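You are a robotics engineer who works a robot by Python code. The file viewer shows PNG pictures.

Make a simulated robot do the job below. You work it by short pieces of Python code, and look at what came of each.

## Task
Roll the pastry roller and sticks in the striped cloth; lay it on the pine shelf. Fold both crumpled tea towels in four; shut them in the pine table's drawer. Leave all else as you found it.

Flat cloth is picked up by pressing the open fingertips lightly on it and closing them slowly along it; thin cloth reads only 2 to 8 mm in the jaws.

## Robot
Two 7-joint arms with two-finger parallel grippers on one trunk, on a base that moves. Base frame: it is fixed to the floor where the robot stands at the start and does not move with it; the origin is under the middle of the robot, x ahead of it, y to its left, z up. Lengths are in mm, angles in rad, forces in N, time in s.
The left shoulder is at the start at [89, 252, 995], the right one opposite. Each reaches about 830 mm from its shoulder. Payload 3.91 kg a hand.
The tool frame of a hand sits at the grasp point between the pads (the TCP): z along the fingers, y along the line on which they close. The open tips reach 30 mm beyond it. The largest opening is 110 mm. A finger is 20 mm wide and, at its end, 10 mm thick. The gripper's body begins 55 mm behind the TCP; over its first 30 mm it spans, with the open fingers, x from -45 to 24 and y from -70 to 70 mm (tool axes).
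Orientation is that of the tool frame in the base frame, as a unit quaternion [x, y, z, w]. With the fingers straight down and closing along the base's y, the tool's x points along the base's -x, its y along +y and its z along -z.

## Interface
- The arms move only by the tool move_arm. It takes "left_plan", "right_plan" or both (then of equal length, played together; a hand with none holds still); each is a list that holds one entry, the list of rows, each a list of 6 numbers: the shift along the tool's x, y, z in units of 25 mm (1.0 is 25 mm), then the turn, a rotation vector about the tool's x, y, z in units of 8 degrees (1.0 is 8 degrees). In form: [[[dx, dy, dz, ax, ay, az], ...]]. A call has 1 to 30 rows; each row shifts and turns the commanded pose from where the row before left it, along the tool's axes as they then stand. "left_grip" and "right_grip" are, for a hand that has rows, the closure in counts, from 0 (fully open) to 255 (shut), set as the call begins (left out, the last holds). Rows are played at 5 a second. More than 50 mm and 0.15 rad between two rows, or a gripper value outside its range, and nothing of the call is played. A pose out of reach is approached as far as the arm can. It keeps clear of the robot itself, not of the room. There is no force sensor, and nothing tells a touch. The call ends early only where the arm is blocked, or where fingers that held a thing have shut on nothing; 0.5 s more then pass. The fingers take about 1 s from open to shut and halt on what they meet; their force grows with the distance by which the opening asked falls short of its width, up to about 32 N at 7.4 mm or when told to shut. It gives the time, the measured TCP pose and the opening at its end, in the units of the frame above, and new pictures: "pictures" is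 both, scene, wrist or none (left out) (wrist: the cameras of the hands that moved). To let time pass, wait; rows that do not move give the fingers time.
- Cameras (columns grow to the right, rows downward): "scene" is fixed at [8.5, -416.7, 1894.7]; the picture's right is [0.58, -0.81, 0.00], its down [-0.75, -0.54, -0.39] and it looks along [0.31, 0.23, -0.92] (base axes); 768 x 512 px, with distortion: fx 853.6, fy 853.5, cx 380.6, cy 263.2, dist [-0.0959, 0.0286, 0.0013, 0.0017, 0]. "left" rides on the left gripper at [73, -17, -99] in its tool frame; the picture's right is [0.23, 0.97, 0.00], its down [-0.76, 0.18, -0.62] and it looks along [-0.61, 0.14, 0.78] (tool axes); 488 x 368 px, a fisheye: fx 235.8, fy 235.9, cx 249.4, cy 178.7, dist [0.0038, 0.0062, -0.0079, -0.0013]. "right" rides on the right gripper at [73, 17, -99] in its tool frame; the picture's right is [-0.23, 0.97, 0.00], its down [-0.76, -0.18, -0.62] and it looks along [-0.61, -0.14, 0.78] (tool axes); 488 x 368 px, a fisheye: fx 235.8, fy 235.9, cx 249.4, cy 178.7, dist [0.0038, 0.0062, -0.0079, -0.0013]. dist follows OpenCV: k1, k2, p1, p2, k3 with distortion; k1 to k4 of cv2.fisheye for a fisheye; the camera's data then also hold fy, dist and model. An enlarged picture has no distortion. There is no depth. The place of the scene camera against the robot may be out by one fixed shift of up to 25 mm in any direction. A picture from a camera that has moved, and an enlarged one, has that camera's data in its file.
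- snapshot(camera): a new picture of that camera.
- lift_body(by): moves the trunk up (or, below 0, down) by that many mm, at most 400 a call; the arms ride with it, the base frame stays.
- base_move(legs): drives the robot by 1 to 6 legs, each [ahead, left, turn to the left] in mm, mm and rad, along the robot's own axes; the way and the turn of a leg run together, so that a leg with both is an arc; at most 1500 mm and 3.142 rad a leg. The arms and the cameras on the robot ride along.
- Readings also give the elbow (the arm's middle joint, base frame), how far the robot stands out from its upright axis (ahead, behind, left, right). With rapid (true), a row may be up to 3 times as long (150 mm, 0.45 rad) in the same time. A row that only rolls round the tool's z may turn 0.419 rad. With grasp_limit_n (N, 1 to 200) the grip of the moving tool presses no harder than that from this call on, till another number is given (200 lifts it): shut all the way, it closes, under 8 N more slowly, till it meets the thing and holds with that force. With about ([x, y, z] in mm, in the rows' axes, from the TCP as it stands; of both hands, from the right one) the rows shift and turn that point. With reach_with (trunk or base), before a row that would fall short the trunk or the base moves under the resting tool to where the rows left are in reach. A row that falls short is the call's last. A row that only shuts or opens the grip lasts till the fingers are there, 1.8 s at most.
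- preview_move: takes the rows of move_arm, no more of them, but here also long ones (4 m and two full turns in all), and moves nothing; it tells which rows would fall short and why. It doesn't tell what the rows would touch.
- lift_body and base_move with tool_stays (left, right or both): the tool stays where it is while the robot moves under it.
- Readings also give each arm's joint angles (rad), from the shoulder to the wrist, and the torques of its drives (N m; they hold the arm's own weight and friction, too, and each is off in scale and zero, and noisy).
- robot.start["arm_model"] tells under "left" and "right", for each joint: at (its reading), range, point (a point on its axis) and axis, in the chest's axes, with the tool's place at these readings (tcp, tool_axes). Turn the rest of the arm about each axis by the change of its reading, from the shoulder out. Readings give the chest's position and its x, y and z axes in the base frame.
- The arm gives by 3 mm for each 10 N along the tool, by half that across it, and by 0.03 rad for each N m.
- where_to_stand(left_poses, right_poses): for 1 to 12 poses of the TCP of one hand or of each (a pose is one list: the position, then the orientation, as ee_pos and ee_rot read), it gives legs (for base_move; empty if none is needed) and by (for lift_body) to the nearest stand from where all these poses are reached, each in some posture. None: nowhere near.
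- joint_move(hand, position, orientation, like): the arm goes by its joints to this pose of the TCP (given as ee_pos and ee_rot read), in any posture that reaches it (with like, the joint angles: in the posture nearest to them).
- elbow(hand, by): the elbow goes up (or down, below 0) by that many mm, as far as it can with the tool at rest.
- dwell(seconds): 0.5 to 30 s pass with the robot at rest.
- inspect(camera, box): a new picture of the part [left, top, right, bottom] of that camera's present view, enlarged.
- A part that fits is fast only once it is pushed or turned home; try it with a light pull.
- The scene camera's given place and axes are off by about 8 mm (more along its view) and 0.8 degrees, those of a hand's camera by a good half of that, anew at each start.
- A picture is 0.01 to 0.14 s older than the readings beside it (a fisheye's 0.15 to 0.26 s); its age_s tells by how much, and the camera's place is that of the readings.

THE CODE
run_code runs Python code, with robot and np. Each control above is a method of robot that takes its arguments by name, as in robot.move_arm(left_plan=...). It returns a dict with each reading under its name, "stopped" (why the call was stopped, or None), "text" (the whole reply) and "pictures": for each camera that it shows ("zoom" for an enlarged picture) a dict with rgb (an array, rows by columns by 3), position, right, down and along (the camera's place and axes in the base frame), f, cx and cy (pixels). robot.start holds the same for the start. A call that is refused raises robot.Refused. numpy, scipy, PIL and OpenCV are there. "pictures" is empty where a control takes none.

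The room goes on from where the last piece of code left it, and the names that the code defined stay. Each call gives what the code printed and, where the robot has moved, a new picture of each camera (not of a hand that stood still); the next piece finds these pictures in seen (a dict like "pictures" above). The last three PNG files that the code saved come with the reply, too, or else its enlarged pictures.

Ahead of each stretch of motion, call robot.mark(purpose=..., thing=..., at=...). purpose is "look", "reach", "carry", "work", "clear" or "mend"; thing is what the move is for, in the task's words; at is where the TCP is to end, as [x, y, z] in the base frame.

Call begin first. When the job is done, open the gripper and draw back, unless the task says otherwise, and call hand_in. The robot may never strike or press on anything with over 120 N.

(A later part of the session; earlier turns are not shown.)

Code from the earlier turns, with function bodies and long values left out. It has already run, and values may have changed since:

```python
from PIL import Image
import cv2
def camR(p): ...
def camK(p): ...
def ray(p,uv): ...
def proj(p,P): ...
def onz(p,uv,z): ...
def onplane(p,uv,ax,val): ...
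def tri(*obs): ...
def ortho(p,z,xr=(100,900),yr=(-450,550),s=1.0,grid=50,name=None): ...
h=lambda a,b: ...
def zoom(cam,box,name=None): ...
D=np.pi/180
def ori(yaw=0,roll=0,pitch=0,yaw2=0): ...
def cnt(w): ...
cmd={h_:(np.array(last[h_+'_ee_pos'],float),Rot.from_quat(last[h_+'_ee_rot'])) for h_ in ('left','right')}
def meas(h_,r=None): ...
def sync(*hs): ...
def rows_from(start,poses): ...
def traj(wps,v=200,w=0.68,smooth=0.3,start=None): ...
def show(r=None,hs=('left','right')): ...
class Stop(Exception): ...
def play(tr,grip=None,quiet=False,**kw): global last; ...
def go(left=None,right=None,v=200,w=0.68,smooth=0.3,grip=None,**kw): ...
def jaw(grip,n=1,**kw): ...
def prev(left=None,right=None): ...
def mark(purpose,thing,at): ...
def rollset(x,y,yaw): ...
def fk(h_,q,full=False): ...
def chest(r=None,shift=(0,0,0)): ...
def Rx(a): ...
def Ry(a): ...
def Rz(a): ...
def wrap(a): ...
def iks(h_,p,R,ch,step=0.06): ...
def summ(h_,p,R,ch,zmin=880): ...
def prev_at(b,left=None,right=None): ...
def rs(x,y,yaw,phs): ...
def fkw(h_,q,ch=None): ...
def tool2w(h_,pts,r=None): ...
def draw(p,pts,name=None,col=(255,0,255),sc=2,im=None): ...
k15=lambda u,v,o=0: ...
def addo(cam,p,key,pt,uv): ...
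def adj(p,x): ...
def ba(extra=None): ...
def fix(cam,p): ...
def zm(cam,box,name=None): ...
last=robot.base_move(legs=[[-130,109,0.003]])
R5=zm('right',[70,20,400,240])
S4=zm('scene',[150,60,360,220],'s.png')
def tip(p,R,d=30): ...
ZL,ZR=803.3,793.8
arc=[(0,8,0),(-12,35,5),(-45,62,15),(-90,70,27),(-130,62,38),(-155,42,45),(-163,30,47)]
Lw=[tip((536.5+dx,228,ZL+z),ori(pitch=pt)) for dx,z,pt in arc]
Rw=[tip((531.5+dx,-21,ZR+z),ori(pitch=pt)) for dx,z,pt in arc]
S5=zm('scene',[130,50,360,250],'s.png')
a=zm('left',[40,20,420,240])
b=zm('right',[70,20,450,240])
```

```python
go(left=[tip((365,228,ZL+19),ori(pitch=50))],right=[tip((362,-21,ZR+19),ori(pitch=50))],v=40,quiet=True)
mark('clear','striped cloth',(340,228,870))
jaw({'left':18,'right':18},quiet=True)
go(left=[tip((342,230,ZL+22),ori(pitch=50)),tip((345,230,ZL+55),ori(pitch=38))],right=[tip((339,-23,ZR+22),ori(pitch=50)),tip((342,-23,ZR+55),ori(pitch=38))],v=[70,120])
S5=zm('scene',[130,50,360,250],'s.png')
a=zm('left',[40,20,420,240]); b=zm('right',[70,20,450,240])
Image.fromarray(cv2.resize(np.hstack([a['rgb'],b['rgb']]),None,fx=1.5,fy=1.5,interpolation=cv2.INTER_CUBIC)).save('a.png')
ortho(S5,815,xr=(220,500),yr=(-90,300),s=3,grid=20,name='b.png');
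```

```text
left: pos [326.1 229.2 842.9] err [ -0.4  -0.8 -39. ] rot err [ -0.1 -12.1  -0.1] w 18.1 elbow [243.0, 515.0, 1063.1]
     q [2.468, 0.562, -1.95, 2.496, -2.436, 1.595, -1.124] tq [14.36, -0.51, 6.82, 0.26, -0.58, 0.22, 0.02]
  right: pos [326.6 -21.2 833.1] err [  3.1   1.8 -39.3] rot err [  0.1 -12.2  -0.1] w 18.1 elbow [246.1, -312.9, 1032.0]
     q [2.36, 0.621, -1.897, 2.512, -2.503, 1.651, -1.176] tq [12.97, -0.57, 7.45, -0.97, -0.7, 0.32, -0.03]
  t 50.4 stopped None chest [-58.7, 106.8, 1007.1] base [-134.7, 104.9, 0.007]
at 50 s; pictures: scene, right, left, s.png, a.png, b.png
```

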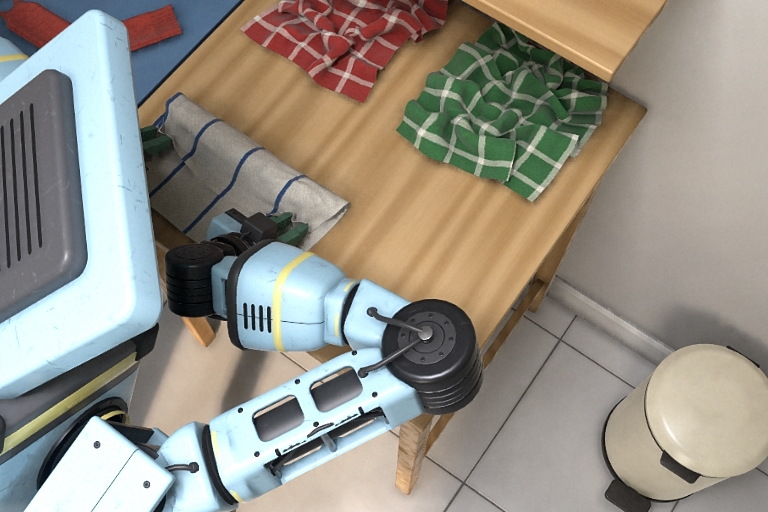

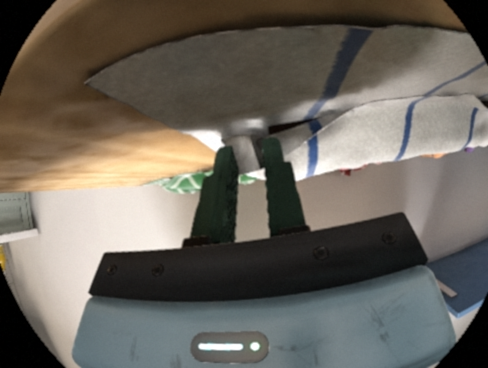

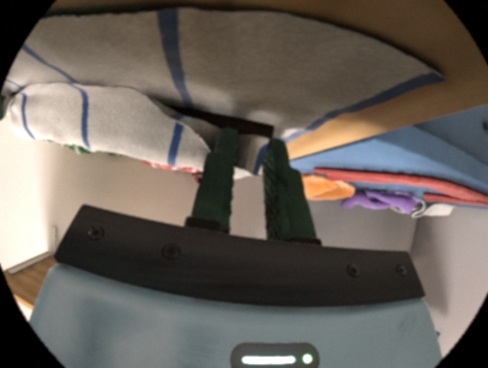

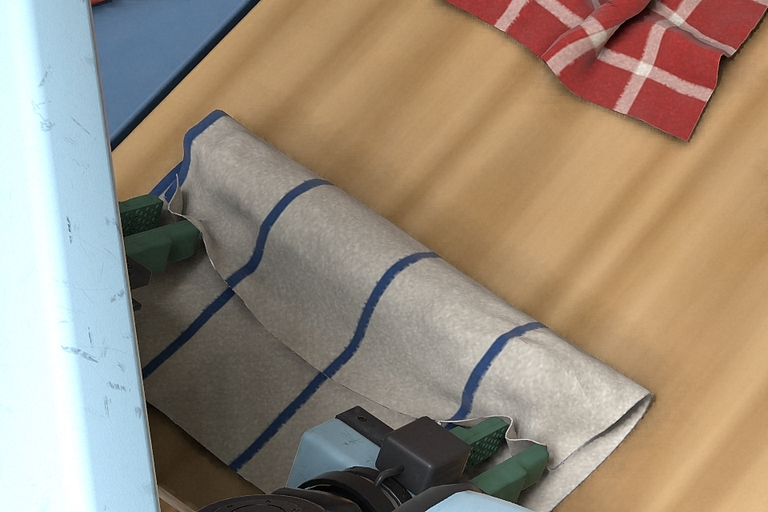

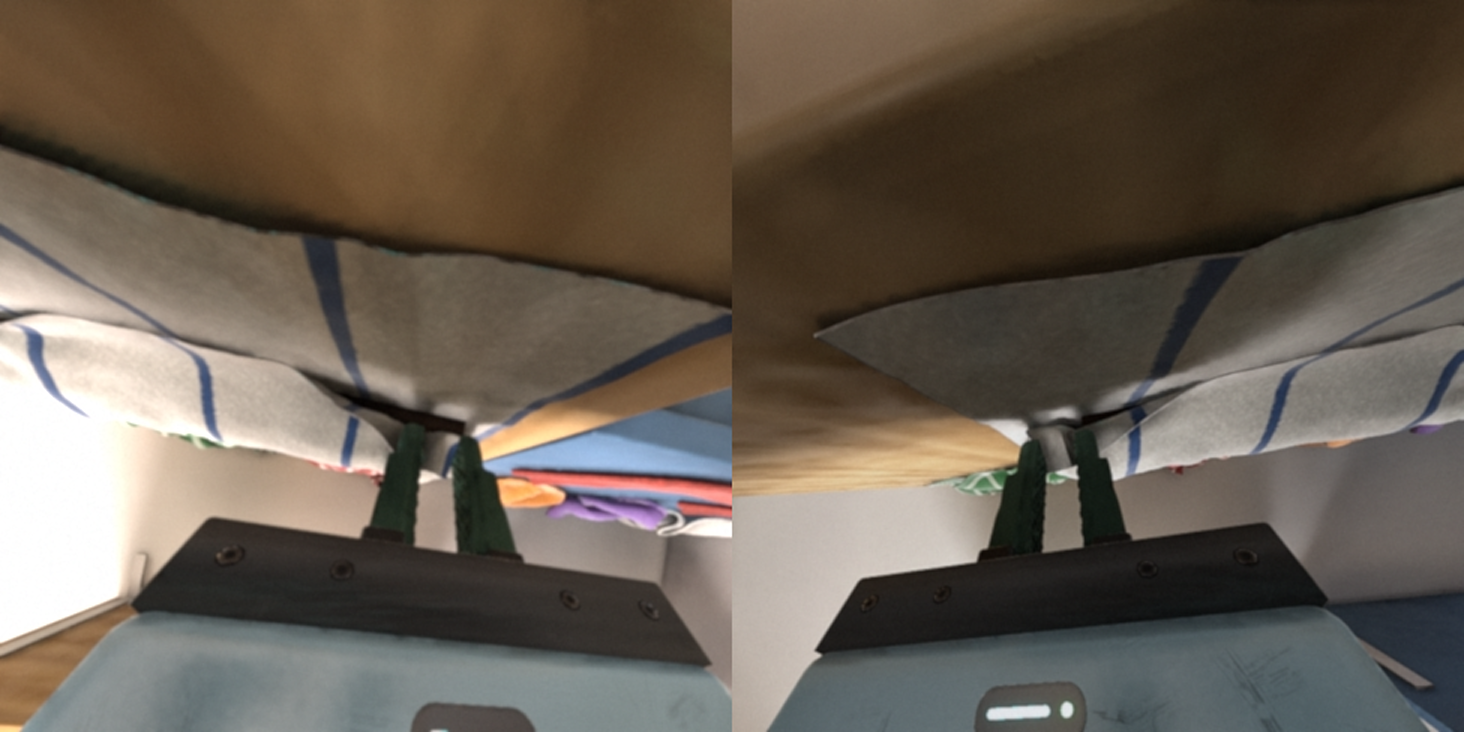

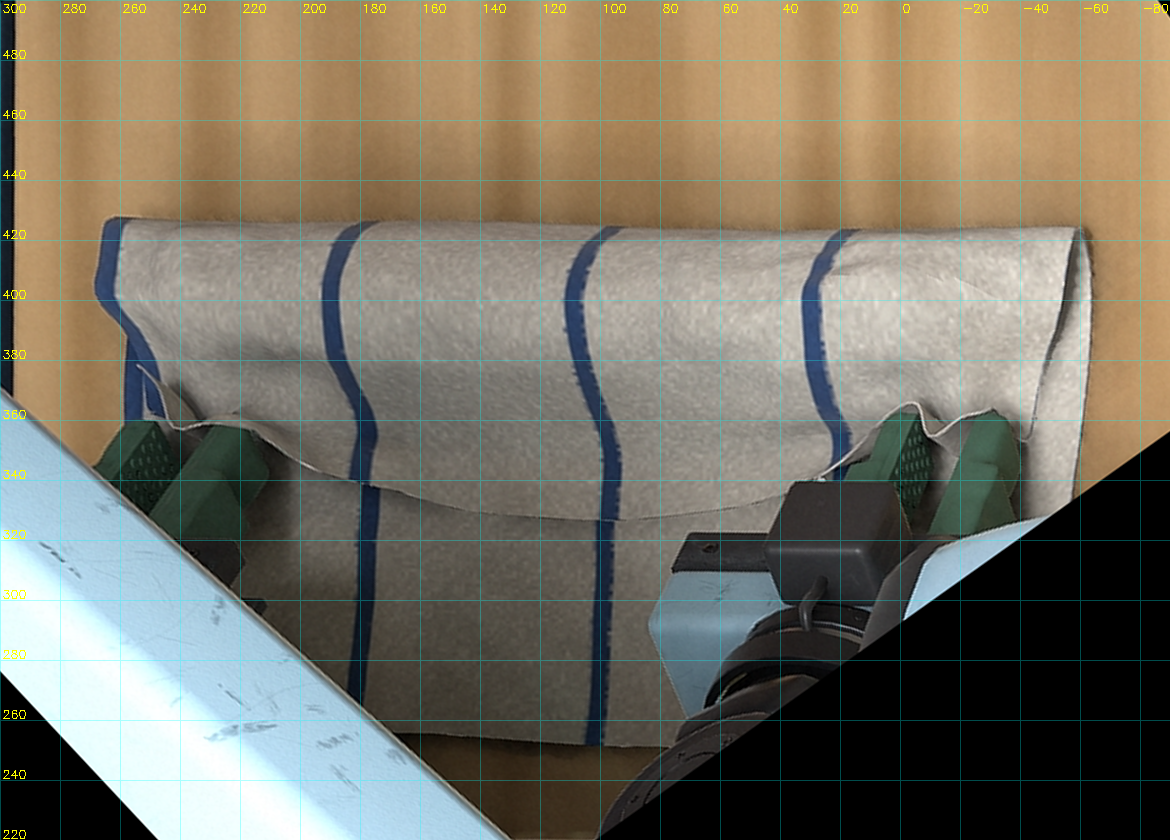

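```python
print(last['text']); print([k for k in last.keys()])
sync()
for sp in (150,200,216,230):
    print('spacing',sp)
    prev(left=[tip((350,230,ZL+75),ori(30,pitch=10)),tip((398,110+sp/2,ZL+60),ori(90,pitch=0))],right=[tip((350,-23,ZR+75),ori(-30,pitch=10)),tip((398,110-sp/2,ZR+60),ori(-90,pitch=0))])
```

```text
t: 50.4
left_ee_pos: [326.1, 229.2, 842.9]
left_ee_rot: [0.001, 0.906, -0.001, 0.423]
left_width: 18.1
left_joint angles: [2.468, 0.562, -1.95, 2.496, -2.436, 1.595, -1.124]
left_joint torques: [14.36, -0.51, 6.82, 0.26, -0.58, 0.22, 0.02]
left_elbow: [243.0, 515.0, 1063.1]
right_ee_pos: [326.6, -21.2, 833.1]
right_ee_rot: [0.001, 0.906, 0.001, 0.424]
right_width: 18.1
right_joint angles: [2.36, 0.621, -1.897, 2.512, -2.503, 1.651, -1.176]
right_joint torques: [12.97, -0.57, 7.45, -0.97, -0.7, 0.32, -0.03]
right_elbow: [246.1, -312.9, 1032.0]
right hand out of reach, approached as far as the arm can: row 2 (row 2: joint 4 at its end (1 is at the shoulder); short by 3.0 mm and 0.0 rad)
left joints allow a turn about the tool's z of: [2.269, -4.712]
right joints allow a turn about the tool's z of: [4.887, -2.269]
trunk travel left (down, up): [-254.0, 260.0]
robot x, y, heading: [-134.7, 104.9, 0.007]
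stands out: [490.0, 320.0, 480.0, 490.0]
chest position: [-58.7, 106.8, 1007.1]
chest axes: [[0.809, 0.0065, -0.5878], [-0.008, 1.0, 0.0], [0.5878, 0.0047, 0.809]]
['stopped', 'text', 't', 'left_ee_pos', 'left_ee_rot', 'left_width', 'left_joint angles', 'left_joint torques', 'left_elbow', 'right_ee_pos', 'right_ee_rot', 'right_width', 'right_joint angles', 'right_joint torques', 'right_elbow', 'right hand out of reach, approached as far as the arm can', "left joints allow a turn about the tool's z of", "right joints allow a turn about the tool's z of", 'trunk travel left (down, up)', 'robot x, y, heading', 'stands out', 'chest position', 'chest axes', 'pictures']
spacing 150
every row is in reach
spacing 200
every row is in reach
spacing 216
every row is in reach
spacing 230
every row is in reach
at 50 s; pictures: scene
```

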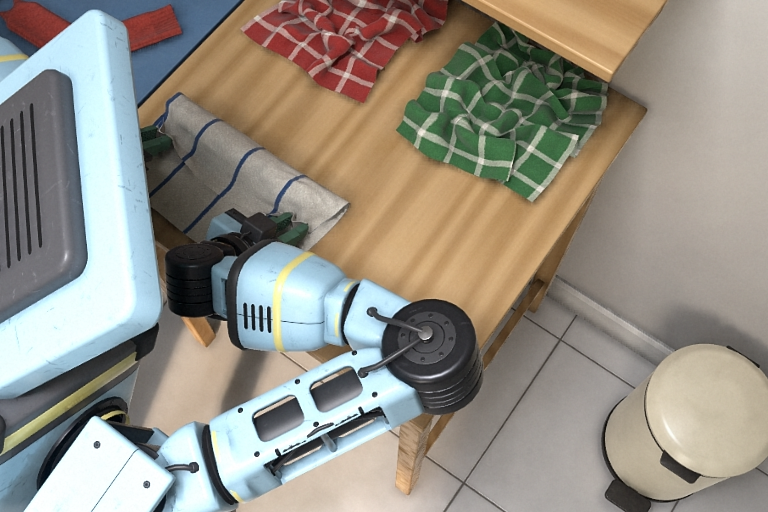

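```python
Sc=zm('scene',[200,170,320,250])
pc=fix('right',robot.snapshot(camera='right')['pictures']['right'])
M=camR(pc); o=np.array(pc['position'])
im=cv2.resize(Sc['rgb'],None,fx=1.5,fy=1.5,interpolation=cv2.INTER_CUBIC)
box=np.array([[x,y,z] for x in (-14,14) for y in (-14,14) for z in (0,-24)])
W=o+box@M
uv=(proj(Sc,W)+.5)*1.5-.5
for i in range(8):
    for j in range(i):
        if (box[i]!=box[j]).sum()==1: cv2.line(im,tuple(int(t) for t in uv[i]),tuple(int(t) for t in uv[j]),(255,0,255),1)
Image.fromarray(im).save('a.png')
p,R=meas('right'); print(R.inv().apply(W-p).round(0))
```

```text
[[  92.    6.  -86.]
 [ 107.   10. -105.]
 [  71.    1. -104.]
 [  86.    5. -123.]
 [  86.   34.  -86.]
 [ 101.   37. -105.]
 [  65.   29. -104.]
 [  79.   32. -123.]]
at 50 s; pictures: a.png
```

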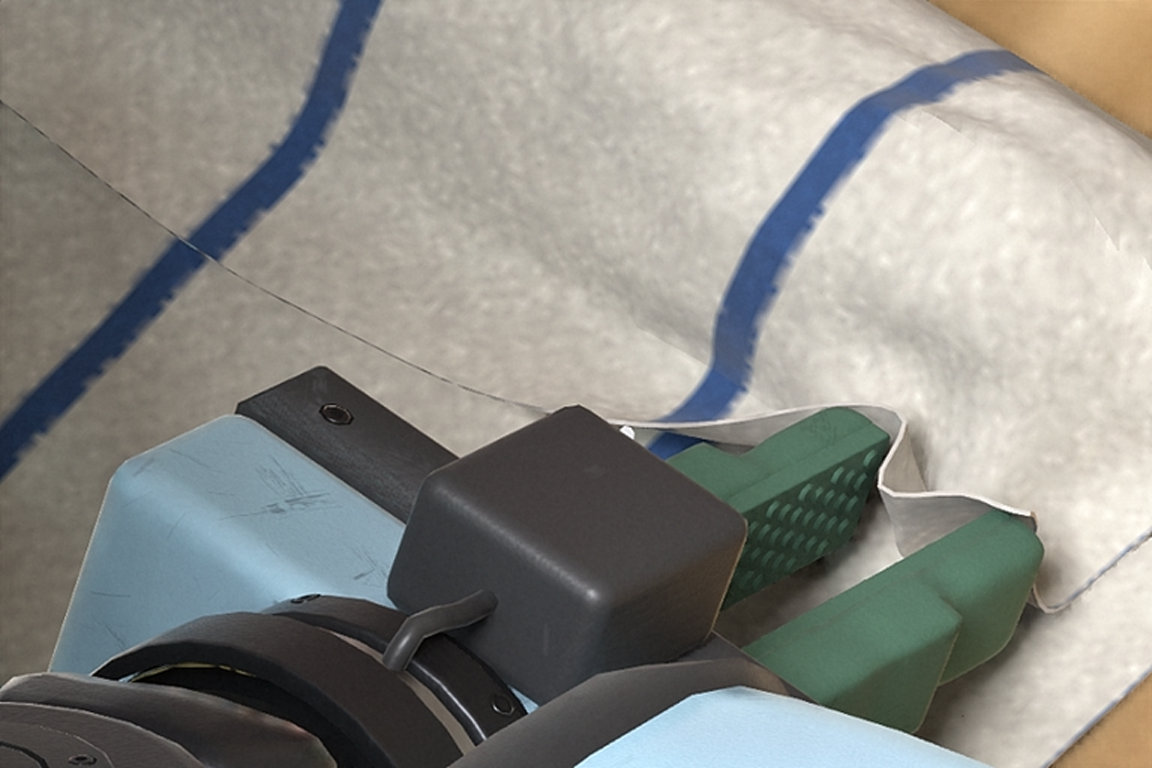

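```python
M=camR(R5); o=np.array(R5['position'])
sub=S4; im=cv2.resize(sub['rgb'],None,fx=4,fy=4,interpolation=cv2.INTER_CUBIC)
box=np.array([[x,y,z] for x in (-11,11) for y in (-11,11) for z in (0,-22)])
W=o+box@M
uv=(proj(sub,W)+.5)*4-.5
for i in range(8):
    for j in range(i):
        if (box[i]!=box[j]).sum()==1: cv2.line(im,tuple(int(t) for t in uv[i]),tuple(int(t) for t in uv[j]),(255,0,255),1)
Image.fromarray(im[200:1000,2100:2900]).save('a.png')
print(ori().inv().apply(W-np.array([535.8,-33.9,861.2])).round(0))
```

```text
[[  90.    8.  -88.]
 [ 103.   11. -106.]
 [  73.    4. -102.]
 [  86.    7. -119.]
 [  85.   30.  -89.]
 [  98.   33. -106.]
 [  68.   26. -102.]
 [  81.   29. -119.]]
at 50 s; pictures: a.png
```

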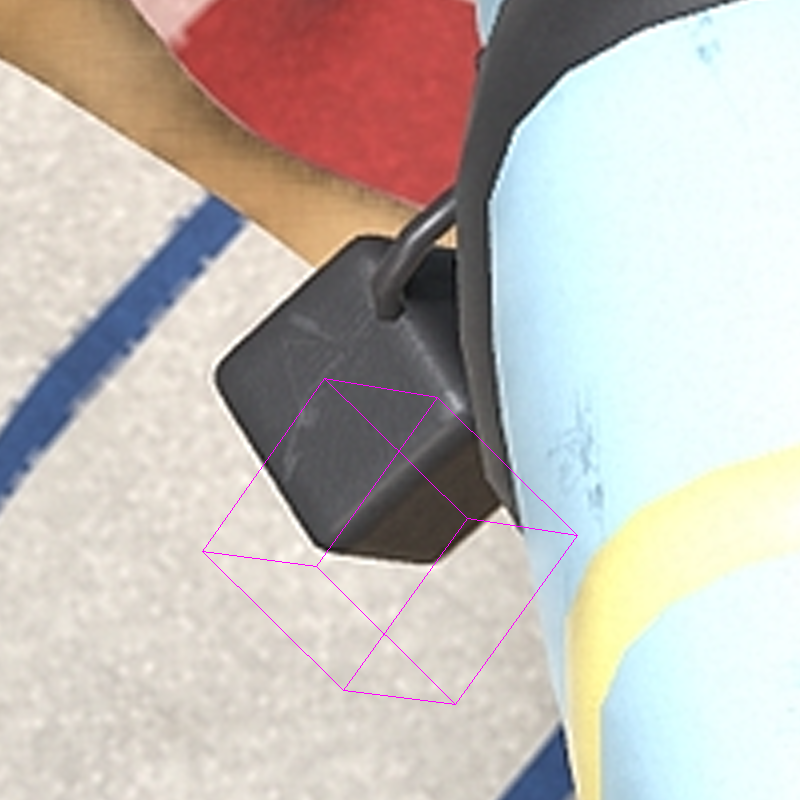

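```python
def play(tr,grip=None,quiet=False,**kw):
    global last
    hs=list(tr); N=len(tr[hs[0]]); nc=int(np.ceil(N/30)); per=int(np.ceil(N/nc))
    for c in range(nc):
        a=dict(kw)
        for h_ in hs:
            seg=tr[h_][c*per:(c+1)*per]; a[h_+'_plan']=[rows_from(cmd[h_],seg)]
            if c==0 and grip and h_ in grip: a[h_+'_grip']=cnt(grip[h_])
        r=robot.move_arm(**a); last=r
        for h_ in hs: cmd[h_]=tr[h_][c*per:(c+1)*per][-1]
        notes=[l for l in r['text'].split('\n') if any(w_ in l for w_ in ('reach','short','block','back')) ]
        if r['stopped'] or notes:
            show(r,hs); print(notes); sync(*hs); raise Stop(r['stopped'] or notes[0])
    if not quiet: show(r,hs)
    return r
YL,YR=217,3
mark('reach','striped cloth',(396,YL,836))
Lw=[tip((330,231,ZL+22),ori(pitch=38)),tip((335,232,ZL+55),ori(8,pitch=25)),tip((396,YL+4,ZL+62),ori(88,pitch=0))]
Rw=[tip((330,-23,ZR+22),ori(pitch=38)),tip((335,-24,ZR+55),ori(-8,pitch=25)),tip((396,YR-4,ZR+62),ori(-88,pitch=0))]
prev(Lw,Rw)
go(left=Lw[:2],right=Rw[:2],v=[70,120],quiet=True,smooth=0.2)
go(left=Lw[2:],right=Rw[2:],grip={'left':85,'right':85})
S5=zm('scene',[130,50,360,250],'s.png')
a=zm('left',[60,0,420,220]); b=zm('right',[70,0,430,220])
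Image.fromarray(np.hstack([ortho(a,ZL+8,xr=(230,470),yr=(40,290),s=3,grid=20),ortho(b,ZR+8,xr=(230,470),yr=(-80,170),s=3,grid=20)])).save('a.png')
```

```text
every row is in reach
  left: pos [395.8 220.6 895.7] err [-0.2 -0.4  0.4] rot err [0.3 0.4 0.1] w 85.3 elbow [249.9, 491.0, 1081.2]
     q [2.499, 0.489, -1.695, 1.682, -1.302, 1.566, -0.44] tq [18.12, 1.13, 9.06, -1.8, -0.07, -0.01, 0.05]
  right: pos [396.   -1.5 885.3] err [ 0.  -0.5 -0.5] rot err [-0.2  0.2  0.1] w 85.3 elbow [261.0, -277.1, 1055.0]
     q [2.405, 0.503, -1.599, 1.702, -1.382, 1.621, -0.398] tq [16.71, 0.6, 9.29, -2.07, -0.09, 0.07, -0.07]
  t 54.9 stopped None chest [-58.7, 106.8, 1005.7] base [-134.7, 104.9, 0.007]
at 55 s; pictures: scene, right, left, s.png, a.png
```

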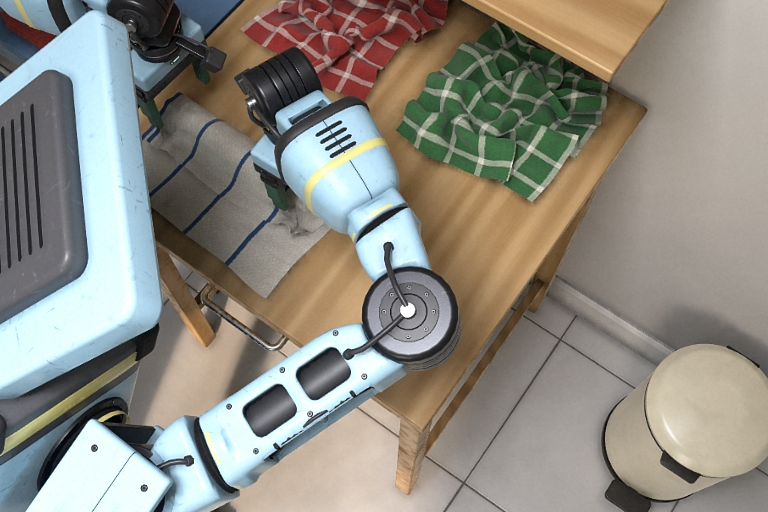

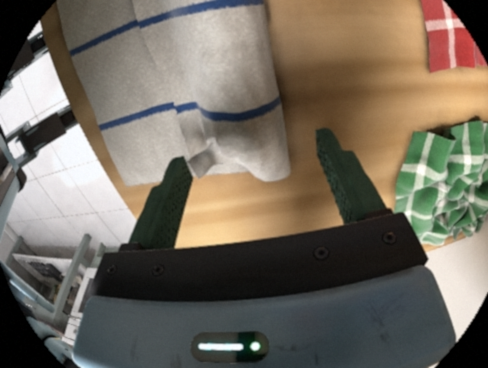

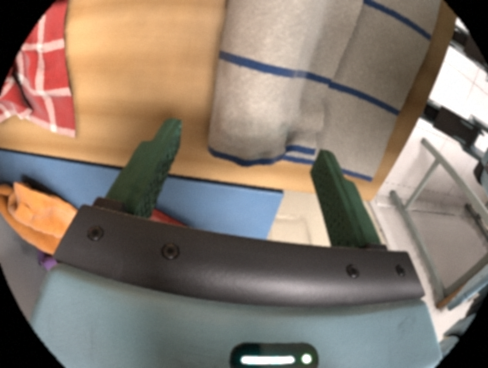

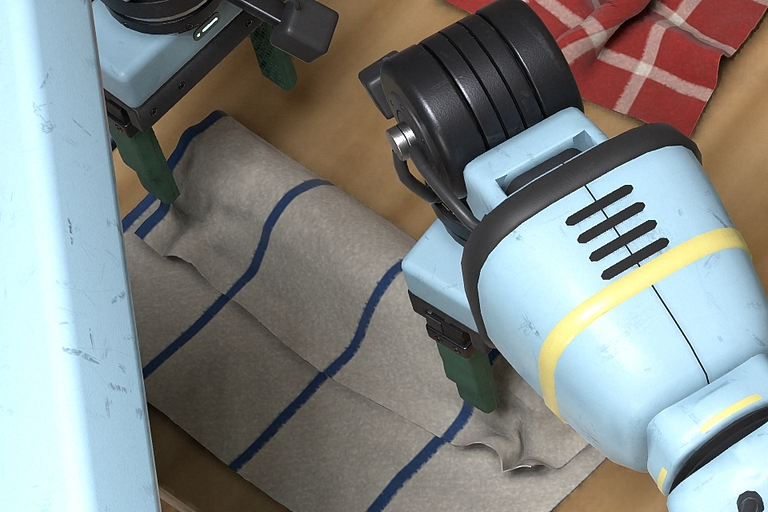

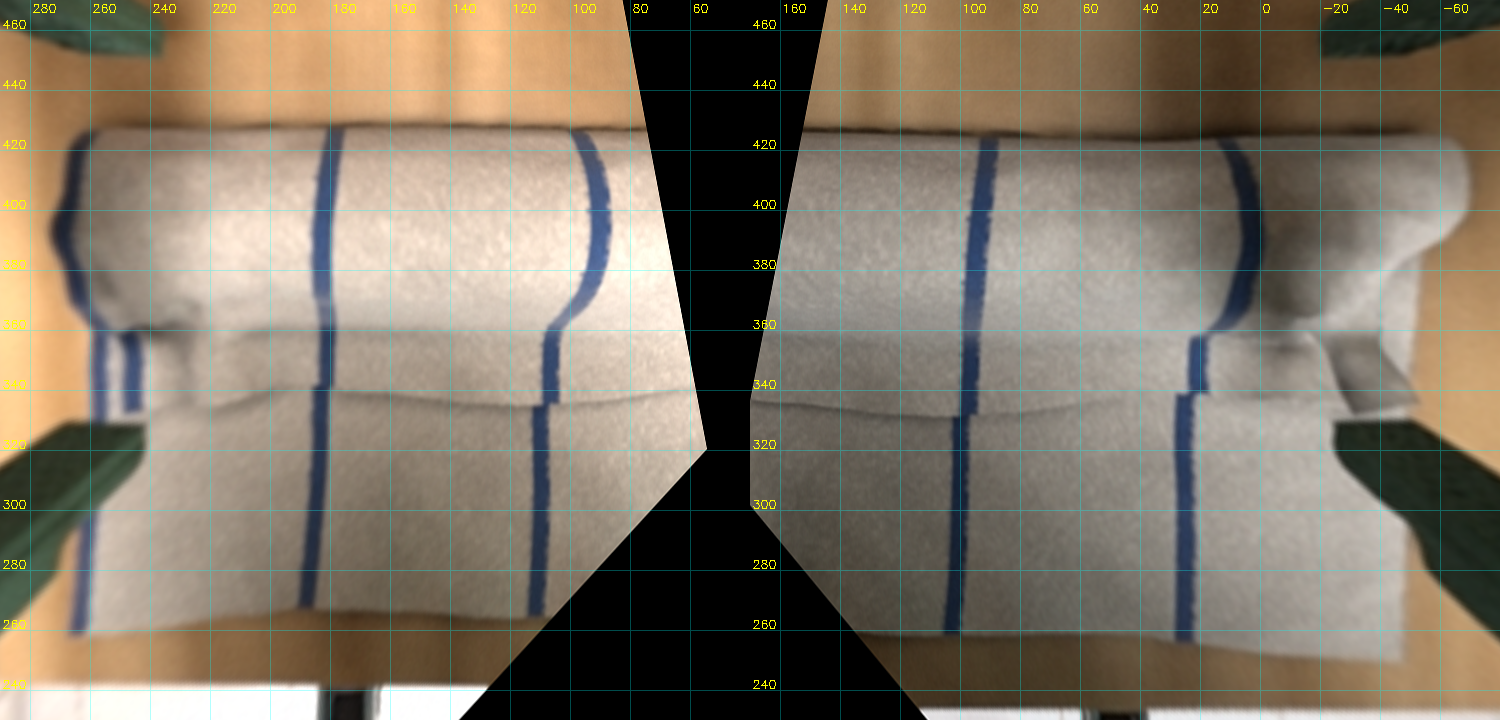

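```python
go(left=[tip((394,YL,ZL+20),ori(90)),tip((394,YL,ZL+4),ori(90))],right=[tip((393,YR,ZR+20),ori(-90)),tip((393,YR,ZR+4),ori(-90))],v=[110,50])
jaw({'left':0,'right':0},n=3,grasp_limit_n=25)
S5=zm('scene',[130,50,360,250],'s.png')
```

```text
left: pos [394.1 217.1 837.7] err [0.1 0.1 0.4] rot err [ 0.   0.2 -0.2] w 85.3 elbow [256.9, 492.0, 1051.9]
     q [2.407, 0.49, -1.74, 1.723, -1.396, 1.477, -0.372] tq [18.55, 0.23, 9.06, -0.65, -0.12, -0.09, 0.06]
  right: pos [392.9   2.9 827.2] err [-0.1 -0.1 -0.6] rot err [-0.3  0.3  0.2] w 85.3 elbow [265.0, -276.9, 1025.9]
     q [2.311, 0.503, -1.646, 1.737, -1.475, 1.539, -0.339] tq [17.03, 0.73, 9.33, -1.54, -0.05, 0.02, -0.06]
  t 56.4 stopped None chest [-58.7, 106.8, 1005.7] base [-134.7, 104.9, 0.007]
  left: pos [393.9 217.3 837.9] err [-0.1  0.3  0.6] rot err [0.1 0.2 0.3] w 35.7 elbow [256.9, 492.0, 1051.9]
     q [2.405, 0.49, -1.74, 1.723, -1.398, 1.477, -0.365] tq [18.78, -0.37, 9.08, -0.72, 0.02, -0.05, 0.0]
  right: pos [393.    2.5 828. ] err [ 0.  -0.5  0.2] rot err [-0.3  0.3 -0.2] w 35.5 elbow [265.0, -276.8, 1030.0]
     q [2.327, 0.503, -1.665, 1.737, -1.464, 1.525, -0.332] tq [15.71, -0.55, 8.68, -1.73, 0.02, 0.04, -0.06]
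  t 58.8 stopped None chest [-58.9, 106.8, 1006.2] base [-134.7, 104.9, 0.007]
at 59 s; pictures: scene, right, left, s.png
```

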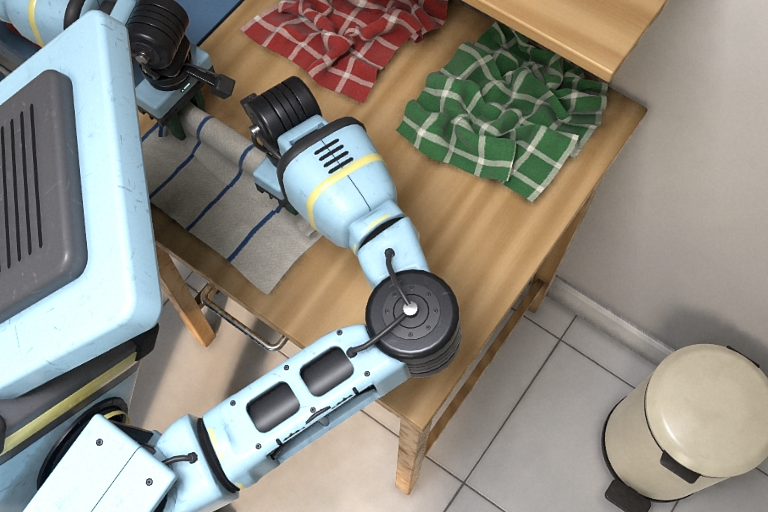

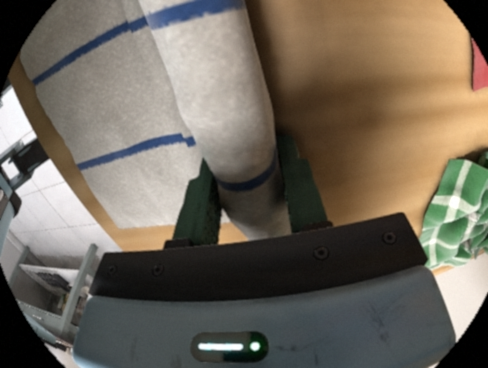

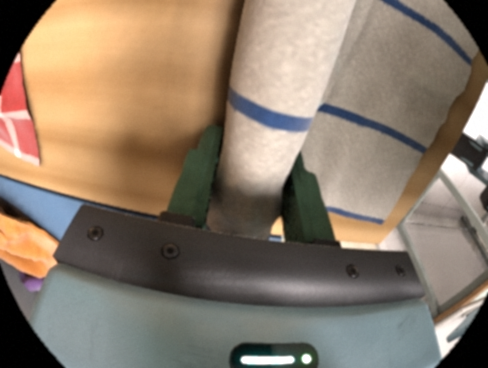

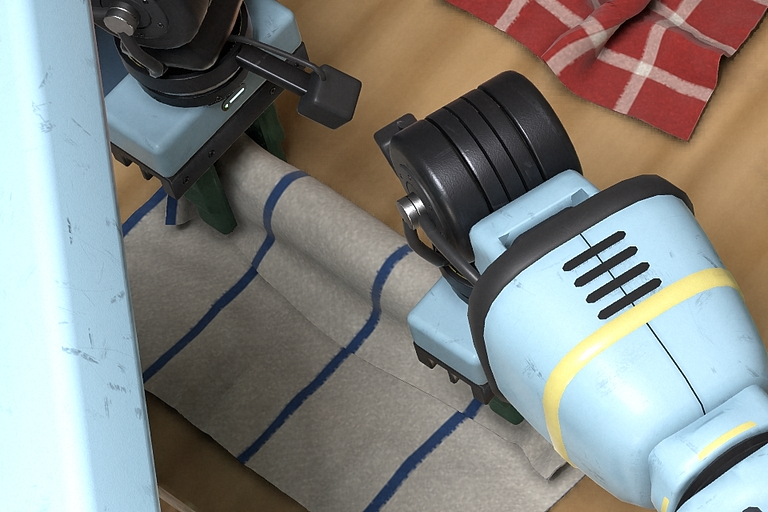

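```python
def both(seq,d=12,yl=None,yr=None):
    yl=YL if yl is None else yl; yr=YR if yr is None else yr
    return [tip((x+0.5,yl,ZL+z),ori(90,pitch=ph),d) for x,z,ph in seq],[tip((x-0.5,yr,ZR+z),ori(-90,pitch=ph),d) for x,z,ph in seq]
Lw,Rw=both([(400,28,0),(470,34,5),(490,50,20),(485,57,35),(476,57,50),(468,56,58)])
prev(Lw,Rw)
mark('work','striped cloth',Lw[-1][0])
go(left=Lw,right=Rw,v=[60,110,90,80,80,80],w=0.6)
S5=zm('scene',[170,40,400,240],'s.png')
a=zm('left',[60,0,420,220]); b=zm('right',[70,0,430,220])
Image.fromarray(cv2.resize(np.hstack([a['rgb'],b['rgb']]),None,fx=1.5,fy=1.5,interpolation=cv2.INTER_CUBIC)).save('a.png')
```

```text
every row is in reach
  left: pos [457.7 217.5 866.1] err [-0.6  0.5  0.4] rot err [-0.4  0.2 -0.2] w 35.5 elbow [246.9, 509.0, 1060.2]
     q [2.447, 0.541, -1.941, 2.103, -2.552, 1.346, 0.236] tq [17.48, -1.29, 9.94, 0.5, -1.28, -0.42, 0.15]
  right: pos [457.    2.4 855.7] err [-0.3 -0.6 -0.5] rot err [ 0.1 -0.1  0. ] w 35.3 elbow [256.0, -294.9, 1028.2]
     q [2.334, 0.562, -1.85, 2.107, -2.609, 1.419, 0.185] tq [15.57, -1.12, 9.76, -0.49, -1.09, -0.32, 0.01]
  t 63.2 stopped None chest [-59.0, 107.0, 1008.0] base [-134.7, 104.9, 0.007]
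at 63 s; pictures: scene, right, left, s.png, a.png
```

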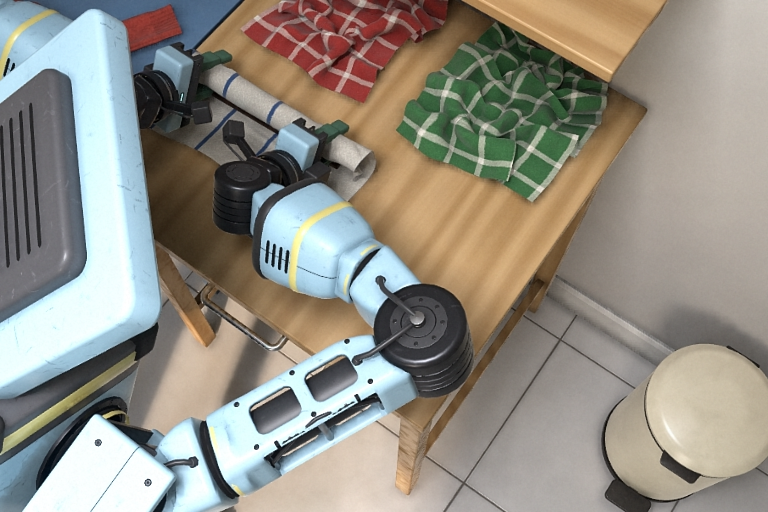

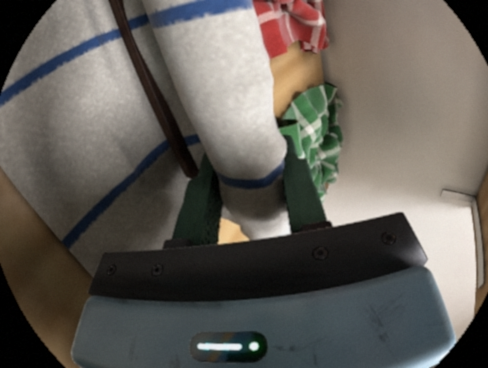

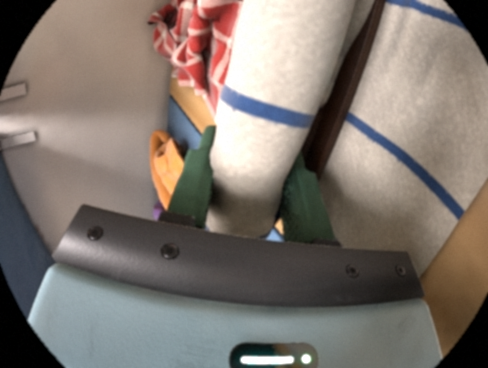

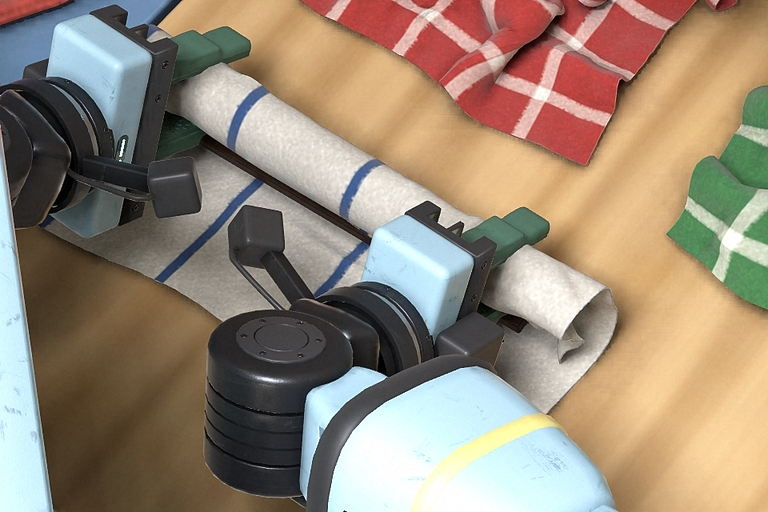

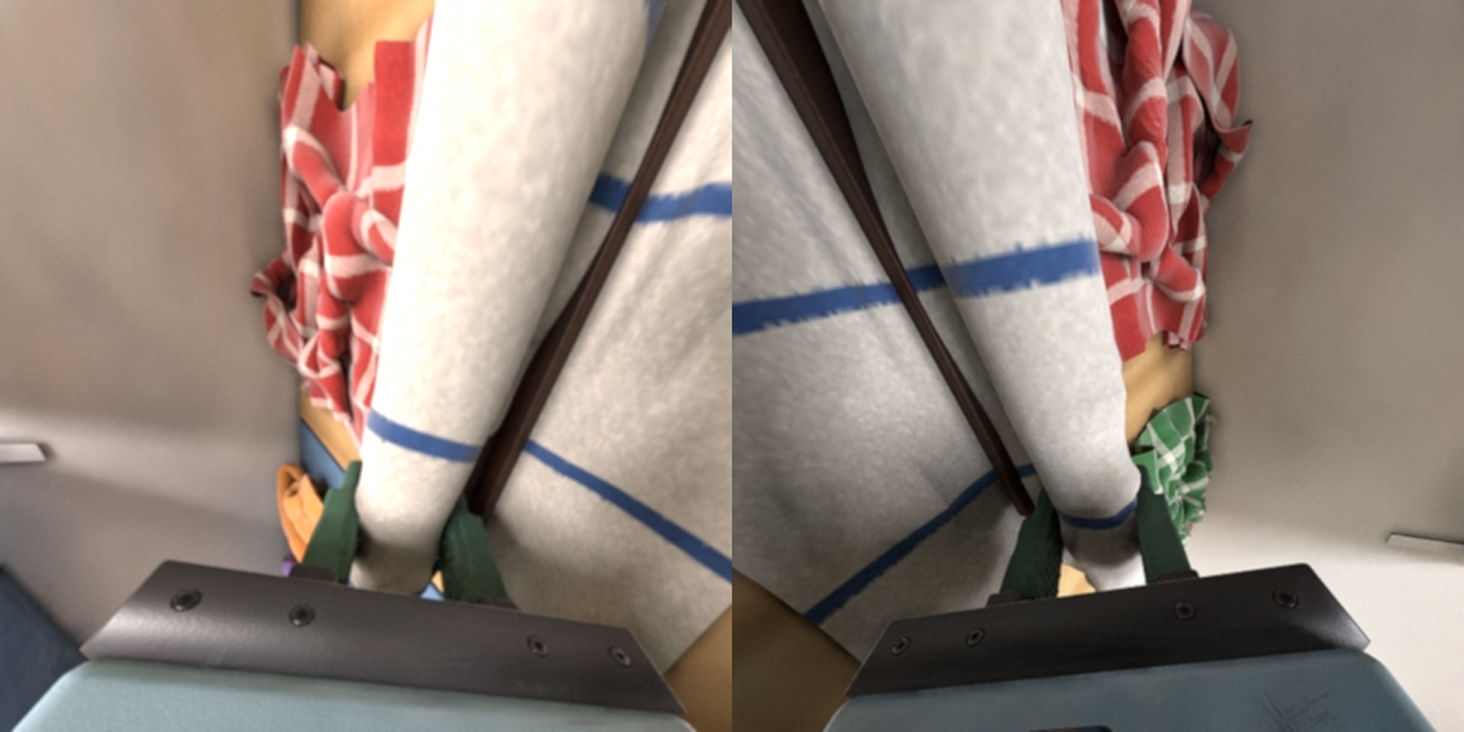

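```python
Sa=zm('scene',[290,110,390,200],'s.png')
Sb=zm('scene',[195,60,295,150],'s2.png')
a2=zm('left',[230,0,400,200]); b2=zm('right',[90,0,260,200])
Image.fromarray(cv2.resize(np.hstack([a2['rgb'],b2['rgb']]),None,fx=1.5,fy=1.5,interpolation=cv2.INTER_CUBIC)).save('a.png')
print(tri((S5,(523,330)),(b,k15(1027,516,732))))
print(onz(a,[k15(484,515),k15(732,30)],ZL).round(0), onz(b,[k15(1025,515,732),k15(735,15,732)],ZR).round(0))
print('tail edge',onz(S5,[(45,228),(157,280),(220,322)],798).round(0))
```

```text
(array([464.6,  -9.2, 801.6]), [1.7, 1.7])
[[463. 229. 803.]
 [463.  77. 803.]] [[467. -13. 794.]
 [456. 152. 794.]]
tail edge [[359. 265. 798.]
 [370. 188. 798.]
 [370. 139. 798.]]
at 66 s; pictures: s.png, s2.png, a.png
```

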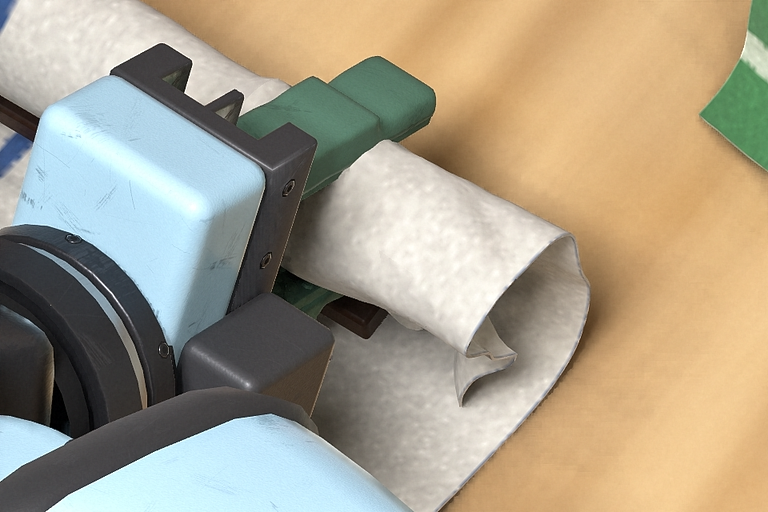

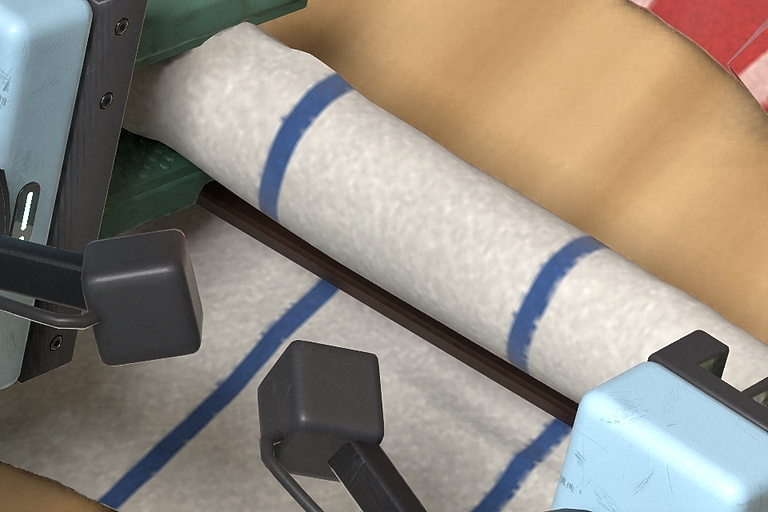

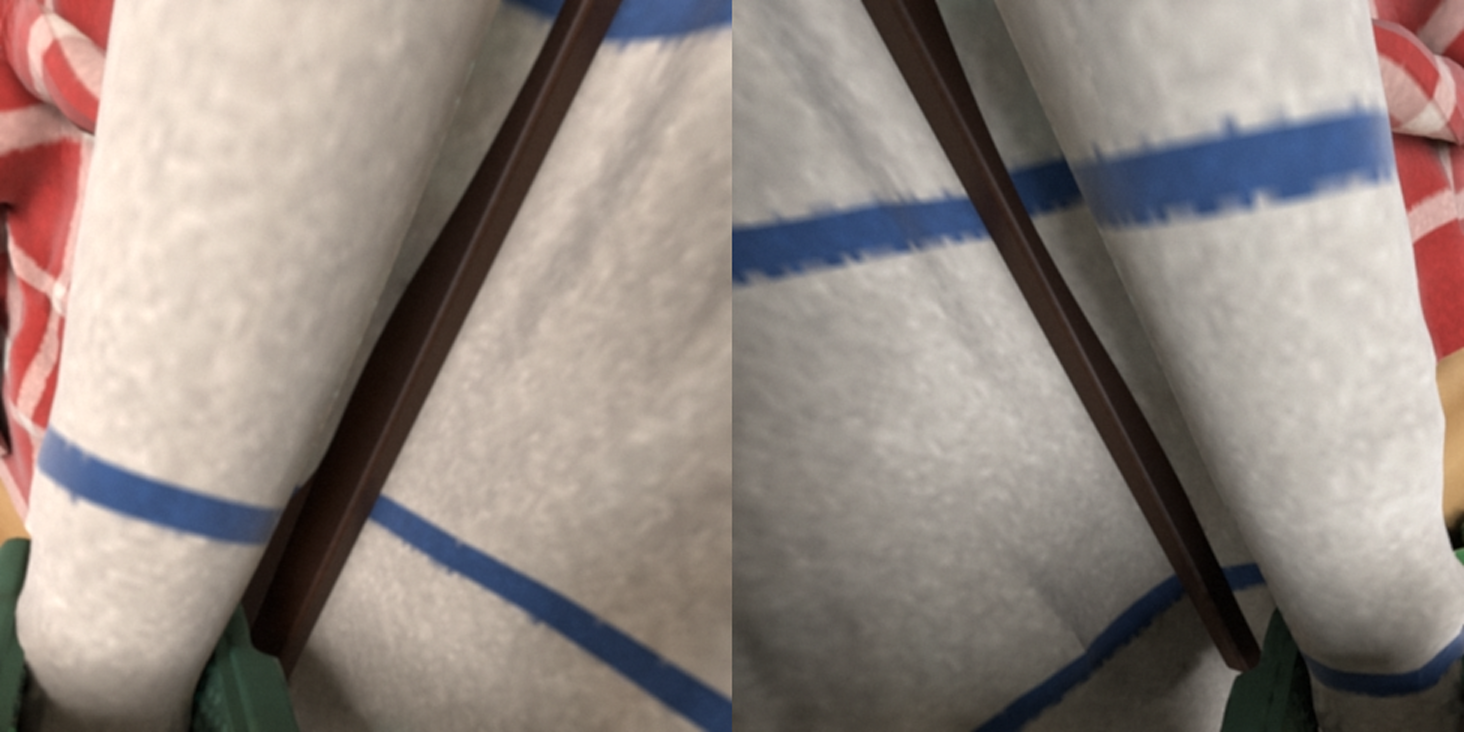

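```python
def Tw(x,z,ph): return (x+17.7*np.cos(ph*D),z+17.7*np.sin(ph*D),ph)
Lw,Rw=both([Tw(476,34,35),Tw(484,31,10),Tw(494,22,-5),Tw(500,15,-8)],d=30)
prev(Lw,Rw)
mark('mend','sticks',Lw[-1][0])
go(left=Lw,right=Rw,v=[80,80,50,35],w=0.6)
S5=zm('scene',[170,40,400,240],'s.png')
a=zm('left',[60,0,420,220]); b=zm('right',[70,0,430,220])
Image.fromarray(cv2.resize(np.hstack([a['rgb'],b['rgb']]),None,fx=1.5,fy=1.5,interpolation=cv2.INTER_CUBIC)).save('a.png')
```

```text
every row is in reach
  left: pos [522.3 218.3 845.8] err [0.1 1.3 0.3] rot err [0.  0.3 0.2] w 35.7 elbow [287.0, 380.1, 1034.0]
     q [2.327, 0.143, -1.738, 0.81, -1.288, 1.667, -0.916] tq [22.96, -1.83, 7.7, -0.2, 0.55, -0.16, -0.03]
  right: pos [521.2   2.6 836.4] err [-0.  -0.4  0.4] rot err [-0.1  0.4  0.3] w 35.3 elbow [291.9, -168.0, 1019.0]
     q [2.274, 0.166, -1.642, 0.841, -1.384, 1.693, -0.888] tq [20.5, -0.96, 7.32, -0.84, 0.48, -0.37, 0.03]
  t 69.1 stopped None chest [-59.0, 107.3, 1007.8] base [-134.7, 104.9, 0.007]
at 69 s; pictures: scene, right, left, s.png, a.png
```

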